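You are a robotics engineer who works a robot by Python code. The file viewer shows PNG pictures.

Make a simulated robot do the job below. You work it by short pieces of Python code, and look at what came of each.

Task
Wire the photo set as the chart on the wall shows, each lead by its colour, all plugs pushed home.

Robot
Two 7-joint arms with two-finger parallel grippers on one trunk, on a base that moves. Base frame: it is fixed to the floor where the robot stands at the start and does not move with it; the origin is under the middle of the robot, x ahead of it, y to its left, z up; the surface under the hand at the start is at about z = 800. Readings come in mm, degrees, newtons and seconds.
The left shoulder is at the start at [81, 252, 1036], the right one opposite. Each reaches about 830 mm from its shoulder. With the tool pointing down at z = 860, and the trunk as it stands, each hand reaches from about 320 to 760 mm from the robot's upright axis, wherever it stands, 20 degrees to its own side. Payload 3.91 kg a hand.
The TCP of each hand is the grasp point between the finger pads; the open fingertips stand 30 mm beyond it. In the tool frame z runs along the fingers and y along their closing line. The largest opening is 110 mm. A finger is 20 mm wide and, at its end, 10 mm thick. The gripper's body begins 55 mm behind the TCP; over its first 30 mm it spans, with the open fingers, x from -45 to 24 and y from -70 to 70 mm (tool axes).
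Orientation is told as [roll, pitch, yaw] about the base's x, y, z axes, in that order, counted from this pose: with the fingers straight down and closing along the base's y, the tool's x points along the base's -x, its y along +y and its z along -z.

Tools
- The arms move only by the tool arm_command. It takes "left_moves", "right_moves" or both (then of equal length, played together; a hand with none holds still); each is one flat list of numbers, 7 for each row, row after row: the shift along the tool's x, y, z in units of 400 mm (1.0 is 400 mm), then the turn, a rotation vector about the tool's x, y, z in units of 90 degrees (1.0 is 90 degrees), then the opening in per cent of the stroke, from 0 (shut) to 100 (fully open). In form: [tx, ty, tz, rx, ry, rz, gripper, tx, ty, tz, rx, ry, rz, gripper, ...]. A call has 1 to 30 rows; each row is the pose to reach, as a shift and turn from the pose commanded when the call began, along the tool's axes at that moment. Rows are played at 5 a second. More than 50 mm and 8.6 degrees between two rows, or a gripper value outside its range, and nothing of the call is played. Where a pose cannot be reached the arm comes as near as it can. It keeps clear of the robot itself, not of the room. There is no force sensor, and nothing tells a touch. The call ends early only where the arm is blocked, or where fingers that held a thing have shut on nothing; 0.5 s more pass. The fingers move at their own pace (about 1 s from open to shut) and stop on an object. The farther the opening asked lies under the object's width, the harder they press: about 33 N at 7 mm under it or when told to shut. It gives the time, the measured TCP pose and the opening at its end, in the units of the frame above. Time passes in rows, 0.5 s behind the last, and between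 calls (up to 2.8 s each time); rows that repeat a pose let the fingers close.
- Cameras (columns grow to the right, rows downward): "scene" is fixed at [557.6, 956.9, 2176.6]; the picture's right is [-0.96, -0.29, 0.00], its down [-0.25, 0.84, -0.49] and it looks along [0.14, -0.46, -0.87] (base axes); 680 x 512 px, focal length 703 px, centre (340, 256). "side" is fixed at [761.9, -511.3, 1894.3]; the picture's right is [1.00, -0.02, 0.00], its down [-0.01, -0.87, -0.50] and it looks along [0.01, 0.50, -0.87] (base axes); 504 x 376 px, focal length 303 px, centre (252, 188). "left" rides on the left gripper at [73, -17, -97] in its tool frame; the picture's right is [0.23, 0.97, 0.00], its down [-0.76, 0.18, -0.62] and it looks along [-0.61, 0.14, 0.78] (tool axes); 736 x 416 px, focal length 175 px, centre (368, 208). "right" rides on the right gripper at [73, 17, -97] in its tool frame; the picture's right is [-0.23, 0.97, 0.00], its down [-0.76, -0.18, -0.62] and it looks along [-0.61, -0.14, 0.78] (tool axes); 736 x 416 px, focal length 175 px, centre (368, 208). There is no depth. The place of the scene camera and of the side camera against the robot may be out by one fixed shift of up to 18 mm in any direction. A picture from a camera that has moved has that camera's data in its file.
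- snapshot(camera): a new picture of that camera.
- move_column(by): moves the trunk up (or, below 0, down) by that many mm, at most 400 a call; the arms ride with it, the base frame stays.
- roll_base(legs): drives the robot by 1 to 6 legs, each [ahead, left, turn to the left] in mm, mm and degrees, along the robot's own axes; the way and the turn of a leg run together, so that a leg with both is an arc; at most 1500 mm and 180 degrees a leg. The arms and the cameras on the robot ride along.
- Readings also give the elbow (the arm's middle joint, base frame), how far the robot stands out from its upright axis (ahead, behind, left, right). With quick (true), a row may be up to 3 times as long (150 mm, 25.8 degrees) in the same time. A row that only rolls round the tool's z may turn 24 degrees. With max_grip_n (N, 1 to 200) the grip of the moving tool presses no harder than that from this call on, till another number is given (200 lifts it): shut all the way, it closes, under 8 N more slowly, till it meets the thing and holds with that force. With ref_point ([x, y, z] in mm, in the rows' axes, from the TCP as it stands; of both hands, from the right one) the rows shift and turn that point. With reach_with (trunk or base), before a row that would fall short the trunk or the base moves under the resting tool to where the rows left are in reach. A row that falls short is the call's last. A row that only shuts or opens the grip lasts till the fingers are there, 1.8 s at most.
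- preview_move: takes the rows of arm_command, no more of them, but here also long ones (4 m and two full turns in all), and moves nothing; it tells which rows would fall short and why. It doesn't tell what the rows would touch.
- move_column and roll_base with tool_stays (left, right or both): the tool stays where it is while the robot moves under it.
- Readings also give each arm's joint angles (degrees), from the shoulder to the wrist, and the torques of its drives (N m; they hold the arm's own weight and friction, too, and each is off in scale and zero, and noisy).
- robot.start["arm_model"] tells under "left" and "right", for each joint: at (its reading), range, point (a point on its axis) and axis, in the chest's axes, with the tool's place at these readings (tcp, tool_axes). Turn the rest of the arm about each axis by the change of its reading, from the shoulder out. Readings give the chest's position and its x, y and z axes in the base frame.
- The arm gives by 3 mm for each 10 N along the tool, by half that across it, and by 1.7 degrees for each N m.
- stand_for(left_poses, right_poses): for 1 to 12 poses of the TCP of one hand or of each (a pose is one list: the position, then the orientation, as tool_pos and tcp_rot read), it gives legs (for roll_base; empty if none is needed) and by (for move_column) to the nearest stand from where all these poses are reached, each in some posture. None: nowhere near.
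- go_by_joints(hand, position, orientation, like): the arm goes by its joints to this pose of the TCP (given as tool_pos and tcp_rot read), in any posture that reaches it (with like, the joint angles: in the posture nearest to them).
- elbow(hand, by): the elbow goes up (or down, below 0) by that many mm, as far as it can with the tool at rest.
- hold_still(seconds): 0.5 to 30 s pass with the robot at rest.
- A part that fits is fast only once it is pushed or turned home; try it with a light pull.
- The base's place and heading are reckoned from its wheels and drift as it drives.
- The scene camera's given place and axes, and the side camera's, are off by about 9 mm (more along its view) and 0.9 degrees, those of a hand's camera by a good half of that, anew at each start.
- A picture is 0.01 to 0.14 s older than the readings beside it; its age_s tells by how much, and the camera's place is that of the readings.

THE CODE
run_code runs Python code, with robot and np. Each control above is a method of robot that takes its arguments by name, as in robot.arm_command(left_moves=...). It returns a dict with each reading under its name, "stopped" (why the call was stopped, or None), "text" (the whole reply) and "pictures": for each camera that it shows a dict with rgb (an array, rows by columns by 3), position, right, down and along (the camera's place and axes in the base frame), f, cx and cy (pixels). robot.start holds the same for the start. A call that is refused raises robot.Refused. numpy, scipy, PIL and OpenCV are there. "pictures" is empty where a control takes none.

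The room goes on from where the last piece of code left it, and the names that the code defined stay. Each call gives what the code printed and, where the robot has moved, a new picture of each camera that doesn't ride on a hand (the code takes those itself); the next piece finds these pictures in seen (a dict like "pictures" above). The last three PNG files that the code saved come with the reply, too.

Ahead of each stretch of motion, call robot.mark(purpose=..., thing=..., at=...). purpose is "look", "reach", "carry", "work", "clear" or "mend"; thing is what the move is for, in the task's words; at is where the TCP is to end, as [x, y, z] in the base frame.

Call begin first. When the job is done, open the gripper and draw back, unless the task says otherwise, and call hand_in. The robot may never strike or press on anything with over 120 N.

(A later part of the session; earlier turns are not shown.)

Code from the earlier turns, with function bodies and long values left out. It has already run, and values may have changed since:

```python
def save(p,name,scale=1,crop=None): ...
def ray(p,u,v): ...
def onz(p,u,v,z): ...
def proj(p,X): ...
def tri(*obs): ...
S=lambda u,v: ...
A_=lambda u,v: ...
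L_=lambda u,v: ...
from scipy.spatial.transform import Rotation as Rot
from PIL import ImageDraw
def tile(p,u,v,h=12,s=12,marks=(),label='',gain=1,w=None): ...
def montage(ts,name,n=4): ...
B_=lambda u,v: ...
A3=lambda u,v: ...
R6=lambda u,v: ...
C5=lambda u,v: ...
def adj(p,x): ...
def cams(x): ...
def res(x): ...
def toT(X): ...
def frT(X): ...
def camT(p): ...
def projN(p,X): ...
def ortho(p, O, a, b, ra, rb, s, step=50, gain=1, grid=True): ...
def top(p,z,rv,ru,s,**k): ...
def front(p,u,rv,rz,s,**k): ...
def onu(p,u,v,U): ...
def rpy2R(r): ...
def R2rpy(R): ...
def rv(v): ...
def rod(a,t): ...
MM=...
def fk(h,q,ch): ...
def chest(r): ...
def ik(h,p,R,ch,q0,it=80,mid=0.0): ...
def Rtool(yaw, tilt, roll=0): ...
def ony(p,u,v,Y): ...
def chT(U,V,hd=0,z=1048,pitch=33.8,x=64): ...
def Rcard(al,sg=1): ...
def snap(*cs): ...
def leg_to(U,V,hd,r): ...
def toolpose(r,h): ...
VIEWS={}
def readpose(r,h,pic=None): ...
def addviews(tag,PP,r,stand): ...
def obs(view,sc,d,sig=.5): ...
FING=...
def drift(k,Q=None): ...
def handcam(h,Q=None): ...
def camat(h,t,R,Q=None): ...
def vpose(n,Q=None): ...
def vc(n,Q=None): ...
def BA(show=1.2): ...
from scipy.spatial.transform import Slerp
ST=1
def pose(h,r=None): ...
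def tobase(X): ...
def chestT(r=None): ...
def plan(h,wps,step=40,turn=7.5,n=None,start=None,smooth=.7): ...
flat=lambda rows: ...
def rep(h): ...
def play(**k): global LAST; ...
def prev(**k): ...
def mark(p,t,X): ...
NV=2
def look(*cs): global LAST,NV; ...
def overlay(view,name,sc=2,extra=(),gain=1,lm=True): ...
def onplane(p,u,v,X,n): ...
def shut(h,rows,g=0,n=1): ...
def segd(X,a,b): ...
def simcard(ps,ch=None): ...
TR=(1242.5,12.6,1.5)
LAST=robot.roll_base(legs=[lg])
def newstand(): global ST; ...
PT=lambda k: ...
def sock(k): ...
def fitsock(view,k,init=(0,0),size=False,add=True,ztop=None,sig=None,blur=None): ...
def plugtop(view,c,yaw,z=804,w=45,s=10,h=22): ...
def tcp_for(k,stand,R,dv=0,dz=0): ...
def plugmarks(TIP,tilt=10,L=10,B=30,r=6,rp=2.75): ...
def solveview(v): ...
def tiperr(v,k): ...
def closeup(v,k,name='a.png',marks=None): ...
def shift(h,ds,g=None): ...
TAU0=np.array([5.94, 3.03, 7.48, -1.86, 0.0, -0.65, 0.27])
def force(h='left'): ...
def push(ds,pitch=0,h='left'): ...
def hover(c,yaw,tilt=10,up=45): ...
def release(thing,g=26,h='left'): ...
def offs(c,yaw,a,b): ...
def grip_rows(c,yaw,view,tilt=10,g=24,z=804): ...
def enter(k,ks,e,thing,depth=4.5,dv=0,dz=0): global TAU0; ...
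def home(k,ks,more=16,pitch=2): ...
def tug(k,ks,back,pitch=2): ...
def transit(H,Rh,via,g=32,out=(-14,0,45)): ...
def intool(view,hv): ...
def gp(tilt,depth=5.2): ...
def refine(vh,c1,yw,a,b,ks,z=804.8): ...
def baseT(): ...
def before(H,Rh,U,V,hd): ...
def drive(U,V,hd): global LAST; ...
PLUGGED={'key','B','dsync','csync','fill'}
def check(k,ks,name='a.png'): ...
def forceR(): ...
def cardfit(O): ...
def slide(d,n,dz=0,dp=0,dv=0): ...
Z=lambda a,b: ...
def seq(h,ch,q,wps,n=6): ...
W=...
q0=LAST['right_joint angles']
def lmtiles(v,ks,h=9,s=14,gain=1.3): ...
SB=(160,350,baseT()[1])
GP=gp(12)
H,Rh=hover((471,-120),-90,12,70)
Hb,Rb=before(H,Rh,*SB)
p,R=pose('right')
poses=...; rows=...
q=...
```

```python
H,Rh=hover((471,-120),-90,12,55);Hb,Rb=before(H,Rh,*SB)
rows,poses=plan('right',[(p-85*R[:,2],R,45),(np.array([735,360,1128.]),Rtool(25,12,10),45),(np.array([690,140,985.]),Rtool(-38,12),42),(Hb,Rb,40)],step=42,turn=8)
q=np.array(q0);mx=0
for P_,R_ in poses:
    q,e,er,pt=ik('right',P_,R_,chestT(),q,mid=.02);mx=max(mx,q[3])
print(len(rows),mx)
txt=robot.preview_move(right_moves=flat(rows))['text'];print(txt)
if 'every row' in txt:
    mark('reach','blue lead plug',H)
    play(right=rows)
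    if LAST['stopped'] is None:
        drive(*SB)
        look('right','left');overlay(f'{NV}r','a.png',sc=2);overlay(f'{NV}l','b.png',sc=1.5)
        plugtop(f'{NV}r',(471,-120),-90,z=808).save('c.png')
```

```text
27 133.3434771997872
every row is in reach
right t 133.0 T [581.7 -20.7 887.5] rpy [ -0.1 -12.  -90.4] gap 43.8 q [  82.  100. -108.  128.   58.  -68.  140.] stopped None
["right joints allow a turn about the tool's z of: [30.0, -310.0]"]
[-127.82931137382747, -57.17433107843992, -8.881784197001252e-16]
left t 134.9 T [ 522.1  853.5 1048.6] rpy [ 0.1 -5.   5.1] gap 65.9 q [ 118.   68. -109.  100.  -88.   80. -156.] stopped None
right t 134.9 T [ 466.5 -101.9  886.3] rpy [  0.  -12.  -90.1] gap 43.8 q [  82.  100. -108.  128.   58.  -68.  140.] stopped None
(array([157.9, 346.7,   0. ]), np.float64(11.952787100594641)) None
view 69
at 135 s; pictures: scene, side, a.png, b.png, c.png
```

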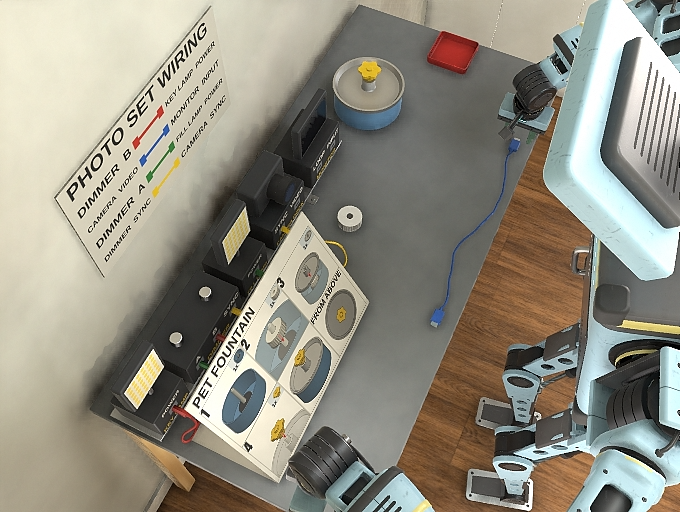

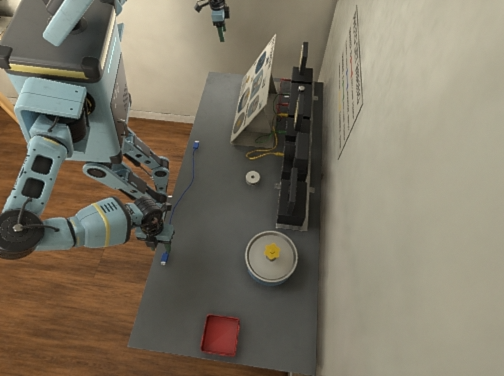

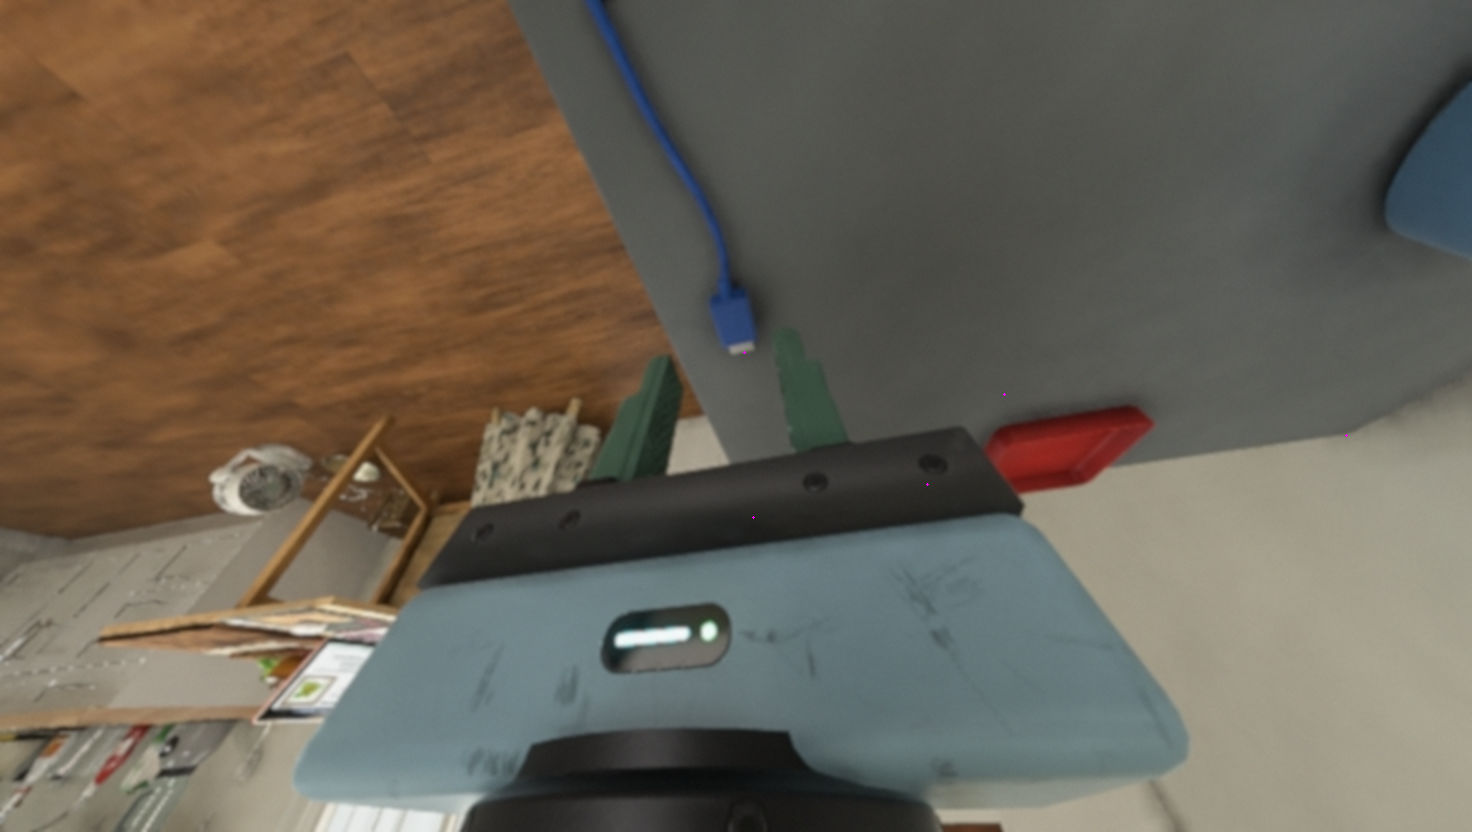

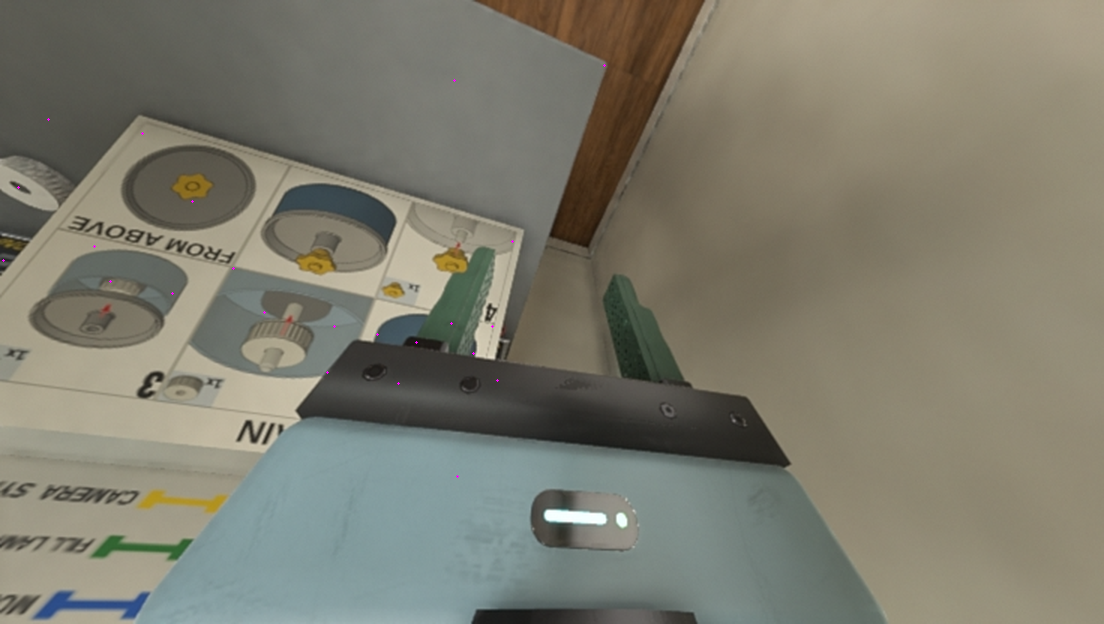

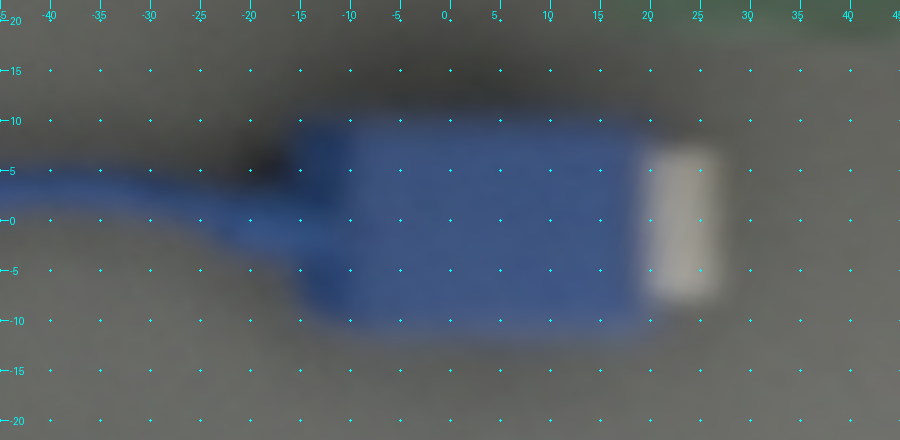

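```python
def pmodel(c,yaw,zc=804,L=10,B=30,W=21,T=10,pitch=0,roll=0):
    Rm=rv([0,0,yaw])@rv([0,pitch,0])@rv([roll,0,0]);O=np.array([c[0],c[1],zc]);E=[]
    for a0,a1,w,t in((20-B,20,W/2,T/2),(20,20+L,7,2.25)):
        cs=[(w,t),(-w,t),(-w,-t),(w,-t)]
        for i in range(4):
            p,q=cs[i],cs[(i+1)%4]
            E+=[([a0,*p],[a1,*p]),([a0,*p],[a0,*q]),([a1,*p],[a1,*q])]
    return [(O+Rm@a,O+Rm@b) for a,b in E]
def wire(c,E,u,v,h=26,w=30,s=11,label='',gain=1.3):
    im=tile(c,u,v,h,s,[],label,gain=gain,w=w);d=ImageDraw.Draw(im);o=np.array([int(round(u))-w,int(round(v))-h])
    for a,b in E: d.line([tuple((proj(c,a)-o)*s),tuple((proj(c,b)-o)*s)],fill='yellow')
    return im
T=[]
for v,c,yw in(('21l',(471.3,380.3),90),('20l',(471.3,380.3),90),('69r',(470.6,-120),-90.7),('69scene',(471.3,380.3),90)):
    u,w=proj(vc(v),offs(c,yw,10,0)+[804]);T.append(wire(vc(v),pmodel(c,yw),u,w,label=v,h=28,w=34,s=10))
montage(T,'a.png',n=2)
save(vc('69scene'),'b.png',5,(220,70,380,270))
overlay('38l','c.png',sc=1.7,gain=1.6)
```

```text
Traceback (most recent call last):
  File "code90", line 15, in <module>
    u,w=proj(vc(v),offs(c,yw,10,0)+[804]);T.append(wire(vc(v),pmodel(c,yw),u,w,label=v,h=28,w=34,s=10))
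             ~~^^^
  File "code13", line 41, in vc
    Q=Q or PAR;V=VIEWS[n]
                 ~~~~~^^^
KeyError: '69scene'
at 135 s; pictures: none, as the robot has not moved
```

```python
addviews('69',{c:robot.snapshot(camera=c)['pictures'][c] for c in('scene','side')},LAST,ST)
T=[]
for v,c,yw in(('21l',(471.3,380.3),90),('20l',(471.3,380.3),90),('69r',(470.6,-120),-90.7),('69scene',(471.3,380.3),90)):
    u,w=proj(vc(v),offs(c,yw,10,0)+[804]);T.append(wire(vc(v),pmodel(c,yw),u,w,label=v,h=28,w=34,s=10))
montage(T,'a.png',n=2)
save(vc('69scene'),'b.png',5,(220,70,380,270))
overlay('38l','c.png',sc=1.7,gain=1.6)
```

```text
at 135 s; pictures: a.png, b.png, c.png
```

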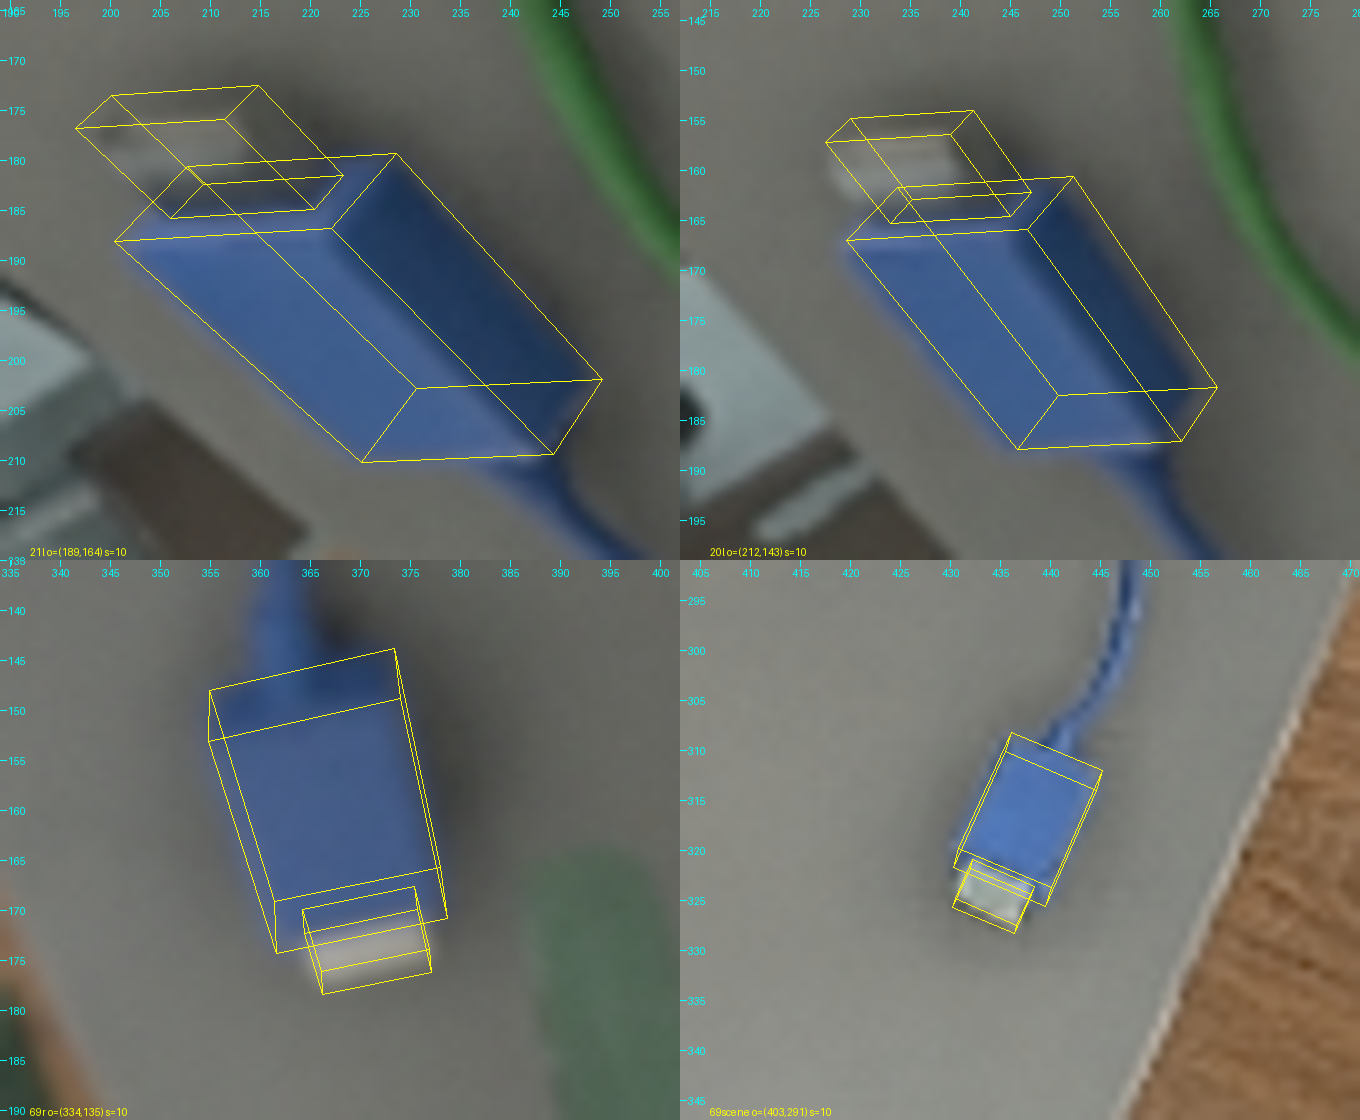

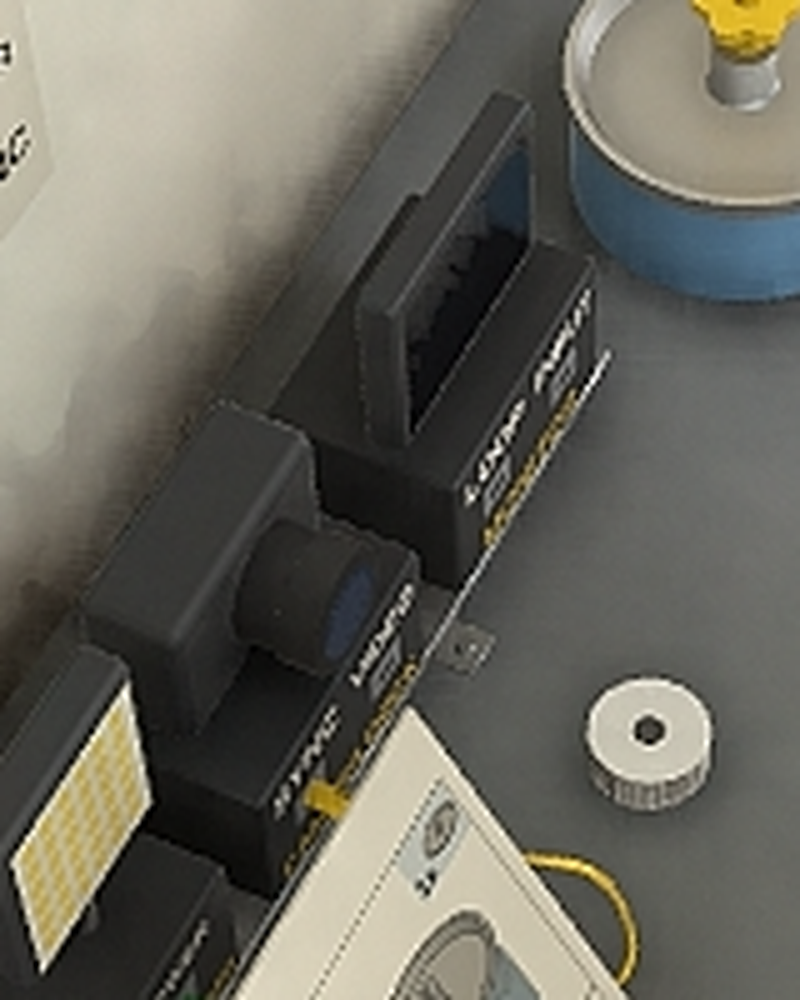

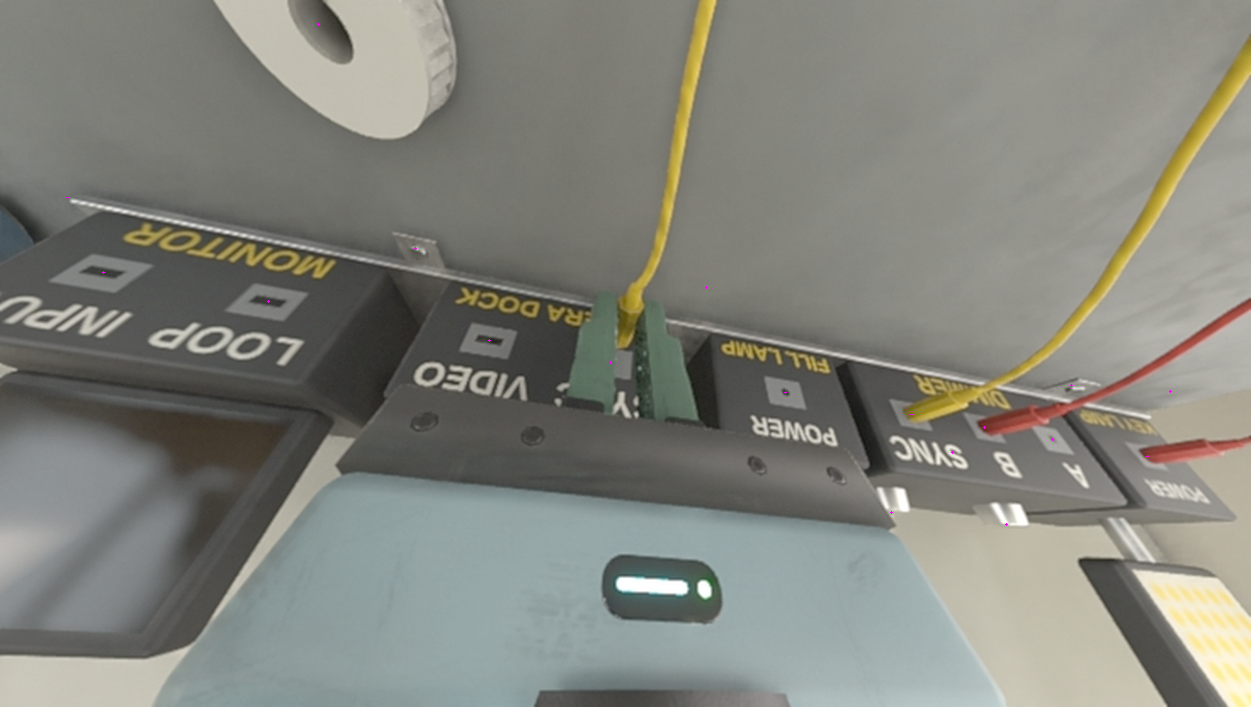

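```python
c1=(470.6,-120.5);yw=-90.7;TILT=12
Rg=Rtool(yw,TILT);X=np.array([*c1,804.7])-Rg@GP
rows,_=plan('right',[(X,Rg,31)],step=20,start=vpose('69r'));print(len(rows),X)
mark('reach','blue lead plug',X)
play(right=shut('right',rows))
look('right');v=f'{NV}r';t,R=vpose(v);print(t,R2rpy(R))
u,w=proj(vc(v),offs(c1,yw,10,0)+[804])
montage([wire(vc(v),pmodel(c1,yw),u,w,label=v,h=32,w=34,s=10),wire(vc(v),[],u,w,label=v,h=32,w=34,s=10)],'a.png')
print(LAST['right_joint torques'])
```

```text
5 [ 470.7 -114.9  830.9]
right t 136.7 T [ 470.3 -114.9  832.4] rpy [  0.1 -12.  -90.9] gap 19.8 q [  77.   94. -112.  120.   54.  -58.  143.] stopped None
["right joints allow a turn about the tool's z of: [30.0, -310.0]"]
view 70
[ 470.5 -115.1  831.6] [  0.1 -11.9 -90.9]
[3.08, 6.06, 5.77, 0.98, 0.05, -0.35, 0.04]
at 137 s; pictures: scene, side, a.png
```

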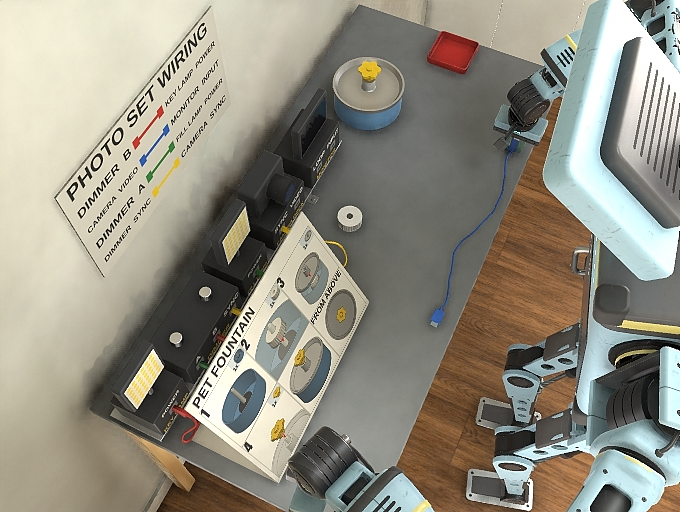

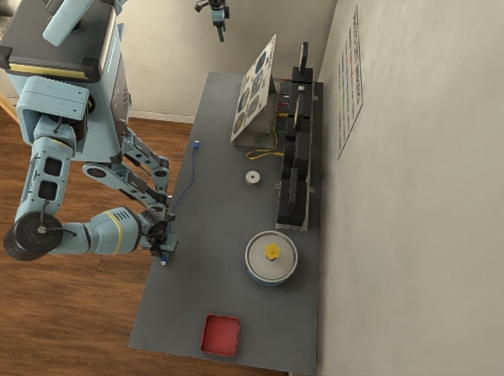

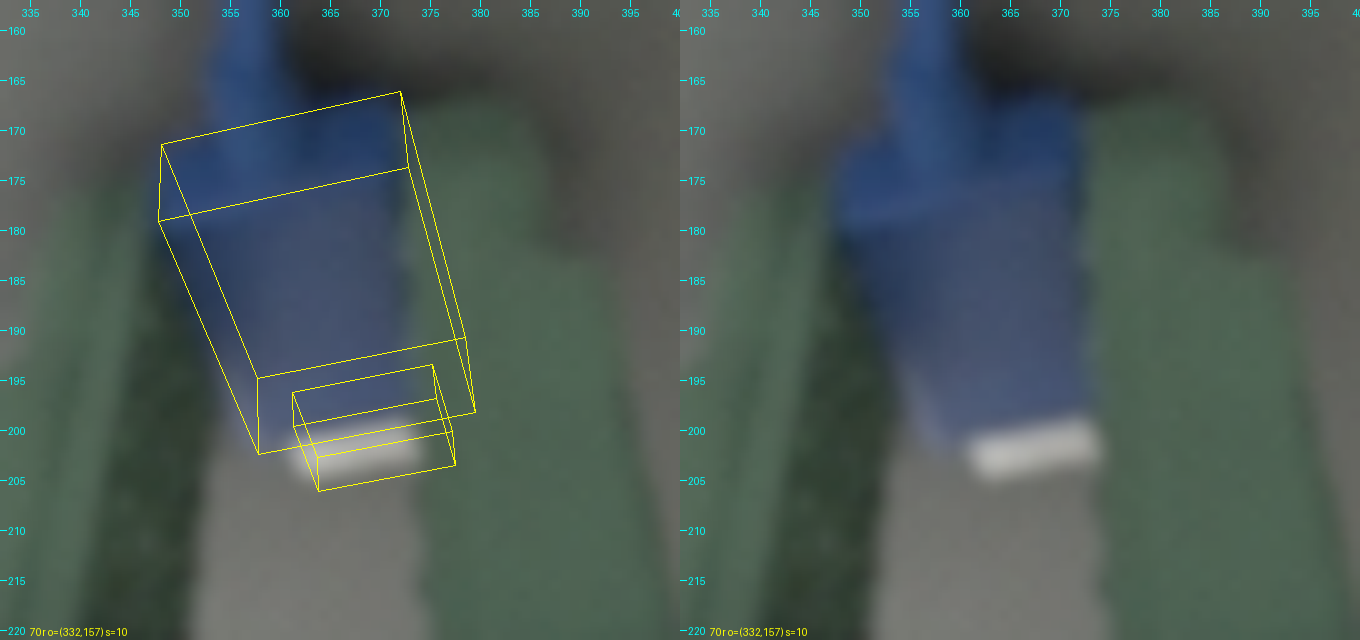

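```python
t,R=vpose('70r');t=t+[0,0,.2]
TIP=R.T@(np.array(offs(c1,yw,30,0)+[804.3])-t);TIP[1]=0;print(TIP)
Rs=Rtool(0,TILT);Xs=tcp_for('input',12,Rs);print(Xs)
rows,poses=plan('right',[(t+[12,8,45],Rtool(-86,TILT)),(np.array([640,40,900.]),Rtool(-35,TILT)),(Xs+[-70,0,3],Rs),(Xs,Rs)],step=35,turn=7.5)
txt=robot.preview_move(right_moves=flat(rows))['text'];print(len(rows),txt)
def toolmodel(TIP,tilt,**k):
    Rt=Rtool(0,tilt);return [(TIP+Rt.T@a,TIP+Rt.T@b) for a,b in pmodel((-30,0),0,zc=0,**k)]
def bez(k):
    S=sock(k);E=[]
    for w,h in((13,10),(7.2,2.6)):
        cs=[(w,h),(-w,h),(-w,-h),(w,-h)];E+=[(S+[0,*cs[i]],S+[0,*cs[(i+1)%4]]) for i in range(4)]
    return E
def showR(v,k,name='a.png'):
    t,R=vpose(v);E=[(t+R@a,t+R@b) for a,b in toolmodel(TIP,TILT)]+bez(k)
    montage([wire(vc(v),E,366,196,label=v,h=34,w=30,s=11,gain=1.5),wire(vc(v),[],366,196,label=v,h=34,w=30,s=11,gain=1.5)],name)
if 'every row' in txt:
    mark('carry','blue lead plug to monitor INPUT',Xs)
    play(right=rows);look('right','scene','side');v=f'{NV}r'
    tiperr(v,'input');showR(v,'input');overlay(v,'b.png',sc=2,gain=1.4)
```

```text
[-28.9   0.   34.2]
[810.6  99.4 876.7]
17 every row is in reach
right t 140.6 T [809.6  99.8 874.8] rpy [ -0.1 -11.7  -0. ] gap 19.8 q [  89.   44. -100.   67.   80.  -59.   40.] stopped None
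["right joints allow a turn about the tool's z of: [130.0, -210.0]"]
view 71
tip - socket [-12.61, 0.19, -2.85] rpy [ -0.1 -11.7  -0. ]
at 141 s; pictures: scene, side, a.png, b.png
```

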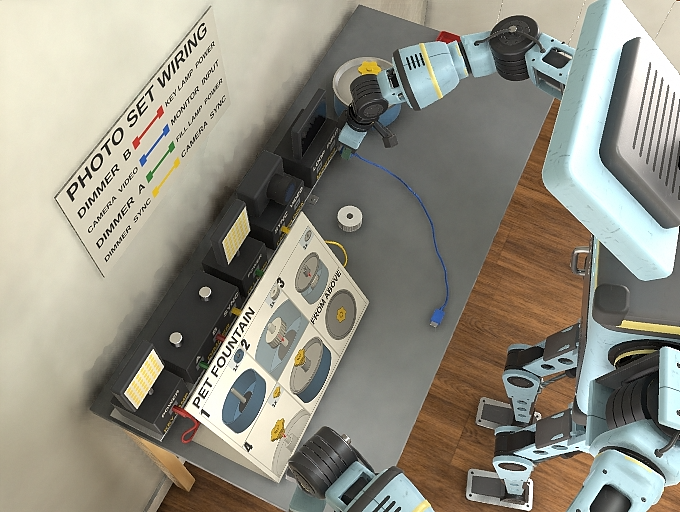

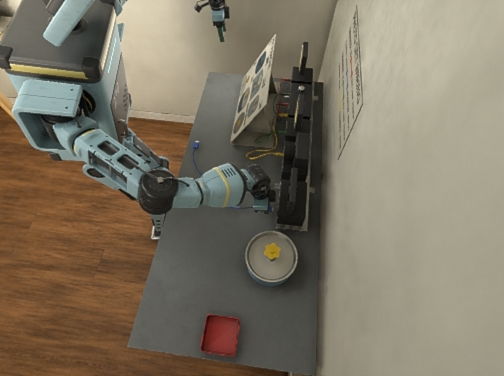

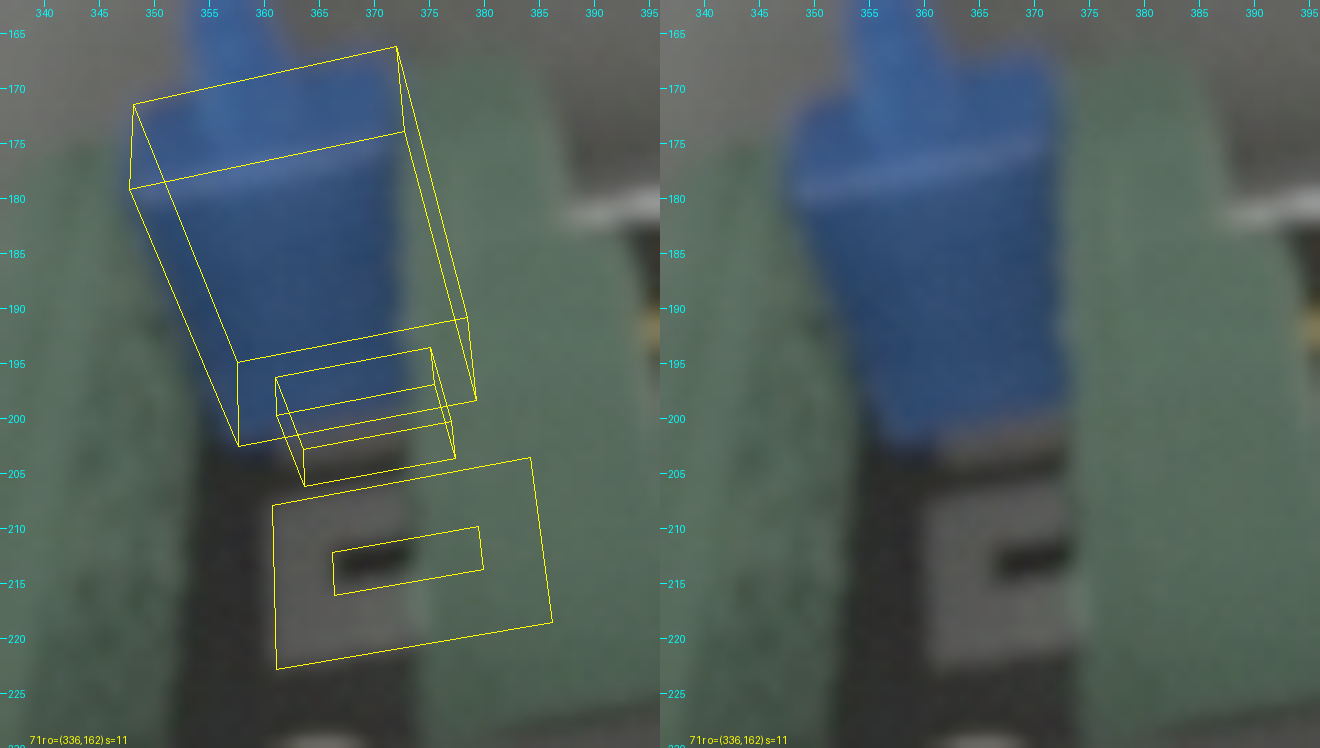

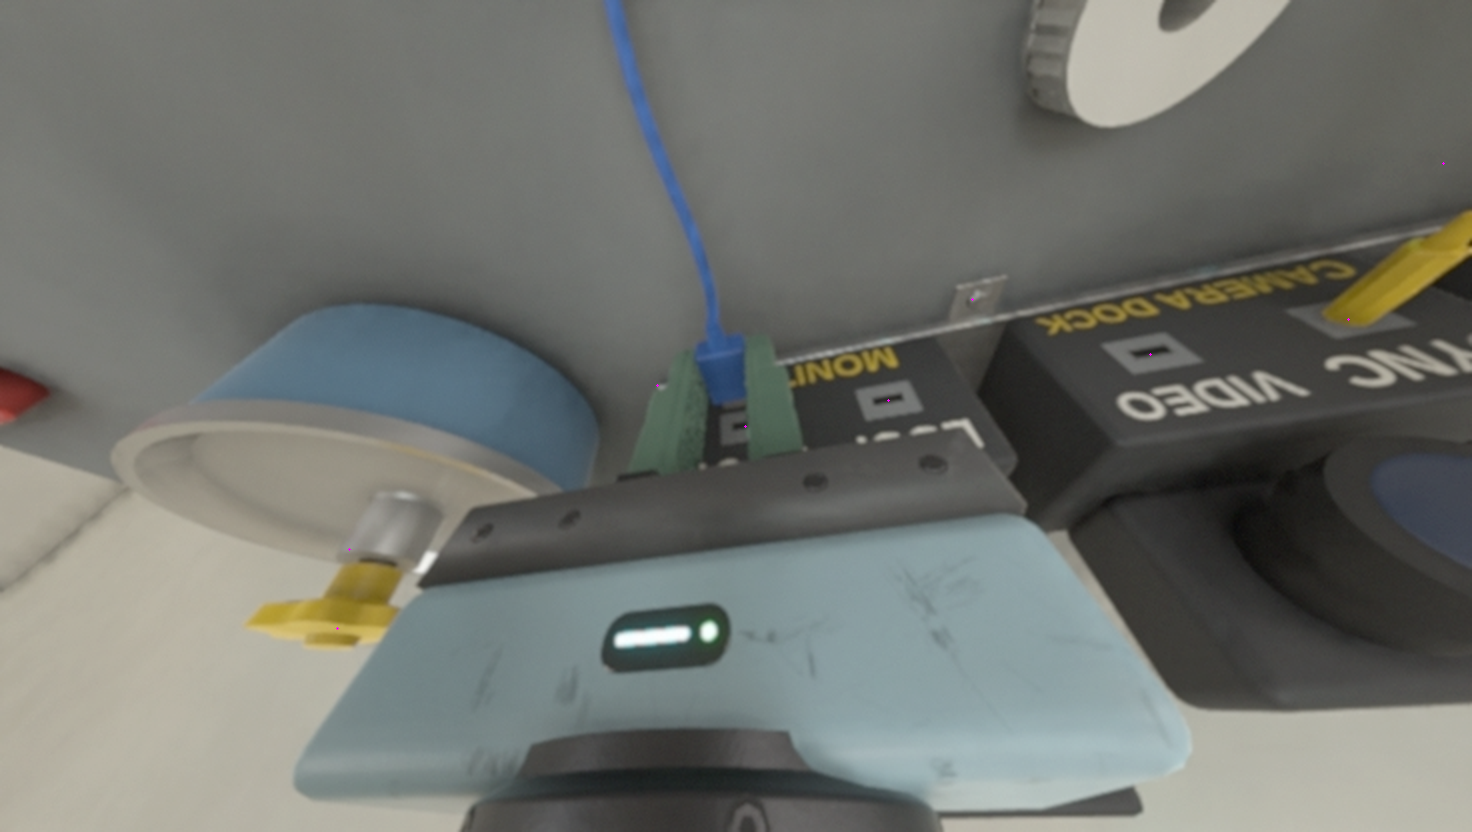

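```python
v='71r'
for kk in('loop','video','csync'): fitsock(v,kk,ztop=(8,7) if kk in PLUGGED else None,sig=.35 if kk in PLUGGED else .2)
obs('68r',1,{'knob2':(134.6,165.8),'knob1':(236.8,219.3),'table FL':(427.6,127.4)},sig=.8)
obs('69l',1.5,{'table FL':(607,63),'filter':(20,188)},sig=1)
BA(2.5)
e=tiperr(v,'input')
def lum(v,u0,u1,v0,v1):
    a=np.asarray(vc(v)['rgb']).astype(float)@[.299,.587,.114]
    print(v,'   ',' '.join('%3d'%u for u in range(u0,u1)))
    for y in range(v0,v1): print('   ',y,' '.join('%3d'%x for x in a[y,u0:u1]))
lum('70r',352,378,194,209);lum('71r',352,378,194,225);lum('69r',358,382,166,180)
```

```text
71r loop dV,dZ,w,h [0.0, -0.78, 26.0, 20.0] rms 3.7 n 901
71r video dV,dZ,w,h [0.5, -1.18, 26.0, 20.0] rms 4.0 n 1208
71r csync dV,dZ,w,h [0.66, -1.42, 26.0, 20.0] rms 2.6 n 783
left [4.81, -1.03, -3.01, -0.15, -0.6, 0.23] +- [0.17, 0.18, 0.27, 0.02, 0.05, 0.03]
right [1.37, 5.14, -8.81, 0.05, 0.05, 0.1] +- [0.33, 0.27, 0.33, 0.06, 0.08, 0.07]
g [797.44, 858.63, 849.27, 0.09] +- [0.59, 0.76, 0.27, 0.08]
('st', 3) [-0.32, -2.35, 0.13] +- [0.79, 0.99, 0.09]
('st', 4) [-0.06, -0.46, -0.03] +- [0.82, 1.41, 0.12]
tip - socket [-12.26, 0.31, -2.57] rpy [ -0.  -11.7  -0.1]
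70r     352 353 354 355 356 357 358 359 360 361 362 363 364 365 366 367 368 369 370 371 372 373 374 375 376 377
    194  37  46  58  63  60  59  60  62  61  62  63  63  63  61  60  59  59  58  58  58  61  63  64  63  63  65
    195  37  45  59  67  65  62  62  63  64  63  65  64  63  62  60  60  61  59  59  58  61  64  65  65  64  64
    196  38  44  58  70  71  67  64  64  65  64  64  65  63  62  62  61  61  60  60  59  60  62  65  65  63  63
    197  39  45  58  70  76  72  67  66  66  66  66  65  65  64  62  61  61  60  61  62  63  62  64  65  64  65
    198  38  46  58  73  78  76  69  68  67  66  66  65  64  66  66  68  69  71  77  82  77  69  65  65  64  65
    199  41  50  63  74  82  80  73  70  68  71  73  75  78  82  89  95 100 107 111 116 106  84  67  63  65  65
    200  44  55  66  74  83  85  80  75  80  93 103 111 114 121 125 132 136 140 141 141 129 102  75  64  65  65
    201  45  58  69  76  83  85  83  82  94 119 141 150 152 152 151 151 151 151 150 148 138 110  81  65  64  65
    202  48  64  74  78  81  86  84  84  99 128 156 167 166 161 158 151 146 142 139 133 125 109  81  66  63  64
    203  54  71  80  82  84  85  85  85  91 118 147 157 155 147 141 132 124 115 109 106 100  91  74  65  63  64
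    204  57  76  84  84  84  85  85  84  87 100 120 128 123 116 109 102  97  91  87  84  84  77  69  65  65  64
    205  59  78  85  85  85  85  86  85  85  88  94  98  93  89  87  86  83  83  83  81  79  71  65  64  66  65
    206  59  77  86  86  87  87  86  86  86  86  86  87  84  84  85  84  83  84  83  83  78  68  63  64  64  66
    207  61  79  86  87  89  88  88  88  87  87  86  86  85  85  85  85  86  84  85  85  79  69  64  63  64  64
    208  66  82  88  88  88  88  89  89  89  86  86  87  87  86  88  87  87  85  86  86  82  73  67  65  64  64
71r     352 353 354 355 356 357 358 359 360 361 362 363 364 365 366 367 368 369 370 371 372 373 374 375 376 377
    194  40  34  32  33  34  34  35  37  38  38  38  39  38  38  37  37  38  37  37  36  42  53  61  64  63  64
    195  39  33  30  34  35  35  36  37  38  40  38  39  40  40  39  38  38  38  37  37  41  52  60  65  64  63
    196  42  34  33  36  37  36  38  38  39  39  40  39  39  40  39  41  39  38  38  37  40  49  61  63  63  63
    197  44  37  34  36  38  36  38  38  39  39  40  40  41  41  42  39  38  38  37  37  41  50  59  63  63  64
    198  46  39  31  33  37  38  38  38  37  39  39  40  41  41  40  39  40  40  39  41  44  51  61  64  63  63
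    199  46  39  29  28  35  39  36  38  38  39  39  39  41  41  41  42  41  43  43  46  48  54  61  63  62  62
    200  45  39  27  25  34  38  39  38  38  40  42  43  42  44  44  46  46  46  47  46  47  51  60  62  63  62
    201  45  38  26  24  30  35  36  34  33  38  43  45  45  44  45  47  47  47  46  45  46  52  61  63  62  61
    202  46  36  24  19  23  26  26  26  27  35  40  43  45  43  43  43  43  42  41  39  39  49  60  63  63  63
    203  46  36  22  17  19  19  19  17  21  29  35  39  38  38  37  35  34  33  29  28  32  47  60  64  63  62
    204  46  35  21  17  18  18  17  17  18  23  26  30  28  26  27  25  25  23  23  24  31  48  59  63  61  62
    205  44  31  20  18  18  18  18  18  18  19  20  23  22  22  23  25  26  29  31  33  40  51  59  61  62  59
    206  42  31  20  18  17  19  19  18  20  23  25  29  31  33  35  37  39  41  44  45  47  52  58  61  62  60
    207  40  31  21  19  19  17  18  20  28  33  37  40  44  45  46  48  48  50  51  52  50  49  55  60  60  59
    208  42  29  21  19  18  18  19  24  34  42  45  46  49  51  51  51  52  53  54  54  51  48  51  59  58  60
    209  39  28  20  18  19  19  20  25  37  46  49  48  50  49  52  51  53  54  54  52  48  47  53  58  58  57
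    210  40  25  20  18  18  18  18  25  36  47  50  50  49  51  49  49  49  49  46  44  39  42  52  58  58  58
    211  37  24  19  18  18  18  19  25  37  46  49  49  50  48  42  37  34  33  30  28  26  35  51  57  59  58
    212  38  25  19  18  20  19  18  25  38  46  49  48  49  44  34  22  18  17  17  16  19  35  52  57  58  58
    213  41  27  19  20  20  19  17  24  37  47  50  51  50  45  31  19  16  17  18  22  29  44  57  58  57  57
    214  40  26  20  19  19  19  19  24  35  47  50  50  50  46  35  28  27  34  35  37  45  57  63  60  57  58
    215  36  23  20  19  19  20  19  24  36  45  49  50  52  48  44  42  43  47  52  53  58  65  68  60  57  56
    216  30  20  19  18  19  20  19  24  34  46  50  51  52  51  51  52  54  56  56  57  60  67  68  61  56  56
    217  28  19  19  18  17  18  18  23  33  45  49  50  51  52  53  53  55  58  57  57  60  67  68  60  55  54
    218  29  19  18  18  18  19  18  22  34  47  51  51  51  52  53  53  55  57  57  58  59  62  66  60  54  54
    219  25  19  20  18  19  19  20  24  33  45  51  52  53  54  54  55  57  58  59  58  56  57  59  56  53  53
    220  27  19  18  20  20  19  19  23  35  45  51  51  52  54  54  51  51  52  53  51  48  47  50  53  51  51
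    221  27  20  18  19  19  20  19  22  33  43  48  46  46  47  45  42  39  38  37  36  33  35  43  48  51  50
    222  26  20  19  20  20  19  20  22  27  35  35  34  35  33  32  29  26  25  26  25  24  31  41  48  51  50
    223  24  19  19  20  19  18  18  21  22  26  24  24  24  24  22  23  22  23  24  24  24  31  42  48  49  49
    224  21  20  20  20  20  20  20  20  21  21  20  20  21  21  22  24  22  23  24  23  25  30  41  47  48  49
69r     358 359 360 361 362 363 364 365 366 367 368 369 370 371 372 373 374 375 376 377 378 379 380 381
    166  76  77  74  69  67  67  68  68  68  66  67  65  66  66  66  63  66  65  59  56  55  54  56  58
    167  77  76  75  71  67  68  68  68  68  68  67  66  68  67  66  66  66  65  62  58  57  56  58  60
    168  77  79  76  73  70  69  68  68  70  68  68  67  66  68  66  65  65  66  63  57  57  58  58  62
    169  78  78  77  75  72  69  69  69  69  68  67  66  65  66  67  67  68  70  66  60  55  57  59  62
    170  79  79  78  76  71  70  69  68  68  68  69  69  72  74  77  81  86  86  77  65  58  60  62  64
    171  80  80  82  80  75  70  70  72  75  79  83  89  95  99 103 109 112 108  88  67  61  62  64  66
    172  82  82  82  81  78  77  82  91  99 105 110 115 122 126 127 127 128 121 100  73  63  65  67  68
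    173  82  82  81  81  82  86  98 120 128 131 133 135 135 136 135 134 131 125 108  82  67  68  70  71
    174  84  83  82  80  81  85 103 128 141 143 141 138 138 135 131 127 124 117 105  83  71  70  73  73
    175  84  83  82  82  80  82  98 125 139 140 136 131 126 121 114 107 101  95  87  78  72  72  73  74
    176  85  85  83  82  82  82  91 110 124 124 118 109 101  96  92  86  82  78  76  74  74  74  75  76
    177  88  85  84  83  82  83  84  94 100  99  94  87  82  79  79  79  78  78  76  76  75  77  76  77
    178  88  88  87  86  85  83  83  85  85  84  83  82  79  79  79  78  79  77  78  78  77  78  78  79
    179  90  89  88  87  86  87  84  84  84  83  83  81  81  80  80  81  80  79  79  79  79  79  80  79
at 141 s; pictures: none, as the robot has not moved
```

```python
def checkR(k,ks,name='a.png'):
    look('right');v=f'{NV}r'
    for kk in ks: fitsock(v,kk,ztop=PZ.get(kk,(8,7)) if kk in PLUGGED else None,sig=.35 if kk in PLUGGED else .2)
    solveview(v);e=tiperr(v,k);showR(v,k,name);print('torques',LAST['right_joint torques']);return e
PZ={}
def enterR(k,ks,e,thing,depth=4.5,dv=0,dz=0):
    global TAU0
    TAU0=np.array(LAST['right_joint torques'])
    mark('work',thing,tcp_for(k,-10,pose('right')[1]))
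    D=-e[0];c=[-e[1]+dv,-e[2]+dz]
    play(right=push([[max(D-5,.5),*c],[D-1.5,*c],[D+depth/2-.5,*c],[D+depth,*c]],h='right'))
    e=checkR(k,ks);F=force('right');return e,F
ks=['loop','video','csync']
e,F=enterR('input',ks,e,'blue lead plug into monitor INPUT',dv=.2,dz=-.1)
```

```text
right t 141.6 T [824.8  99.4 875.6] rpy [ -0.2 -11.6   0.1] gap 19.8 q [ 89.  41. -98.  61.  82. -60.  36.] stopped None
["right joints allow a turn about the tool's z of: [140.0, -200.0]"]
view 72
72r loop dV,dZ,w,h [1.34, -1.47, 26.0, 20.0] rms 4.1 n 953
72r video dV,dZ,w,h [2.53, -1.99, 26.0, 20.0] rms 4.4 n 1302
72r csync dV,dZ,w,h [3.15, -2.24, 26.0, 20.0] rms 2.5 n 811
view corr [0.8, -0.93, 0.49, 0.11, -0.03, -0.09] res [-0.3 -0.7  0.8 -0.   0.6  0.2]
tip - socket [3.35, -0.01, -0.61] rpy [ -0.  -11.6  -0. ]
torques [26.47, 2.32, 10.21, -1.61, -0.24, 0.11, -0.08]
force on socket [-0.6 -0.5  4.8]
at 142 s; pictures: scene, side, a.png
```

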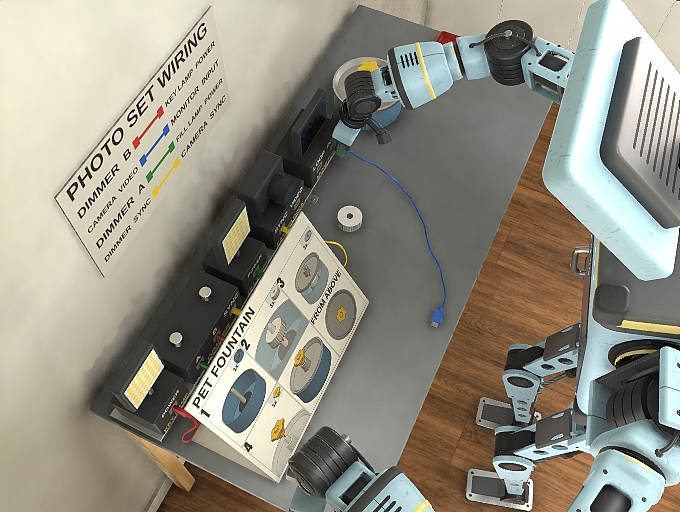

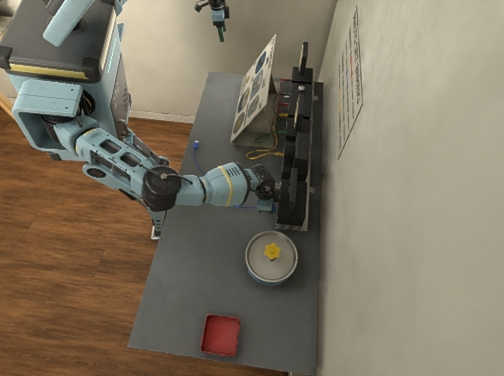

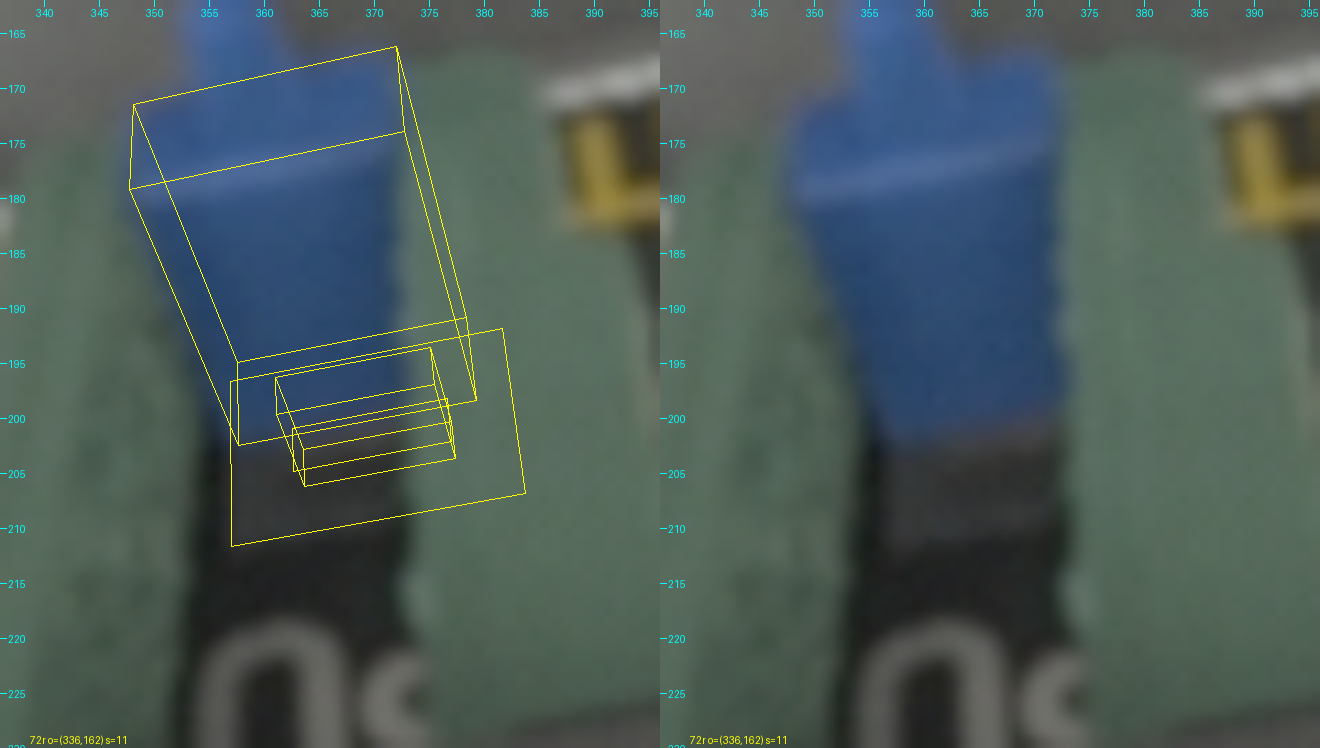

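```python
def homeR(k,ks,more=15,pitch=1.5):
    play(right=push([[more*f,0,.5*f] for f in(.25,.5,.75,1)],pitch,h='right'))
    e=checkR(k,ks,'b.png');F=force('right');return e,F
def tugR(k,ks,back,pitch=1.5):
    play(right=push([[-back/2,0,-.3],[-back,0,-.7]],-pitch,h='right'))
    e=checkR(k,ks);F=force('right');return e,F
e,F=homeR('input',ks,14.5)
```

```text
right t 142.7 T [832.3 100.  875.8] rpy [  0.  -12.1   0.3] gap 19.8 q [ 88.  39. -98.  57.  83. -60.  33.] stopped None
["right joints allow a turn about the tool's z of: [140.0, -200.0]"]
view 73
73r loop dV,dZ,w,h [0.48, -1.2, 26.0, 20.0] rms 4.2 n 1001
73r video dV,dZ,w,h [1.46, -1.6, 26.0, 20.0] rms 4.6 n 1373
73r csync dV,dZ,w,h [1.8, -1.88, 26.0, 20.0] rms 2.6 n 743
view corr [0.59, -0.29, 0.44, 0.11, -0.02, -0.05] res [ 0.3 -0.9  1.  -0.1  0.5  0.2]
tip - socket [11.03, 0.34, -0.4] rpy [  0.1 -12.1   0.3]
torques [31.46, 3.36, 12.15, -5.04, -1.7, 1.82, -0.08]
force on socket [10.1 -2.7  6.3]
at 143 s; pictures: scene, side, b.png
```

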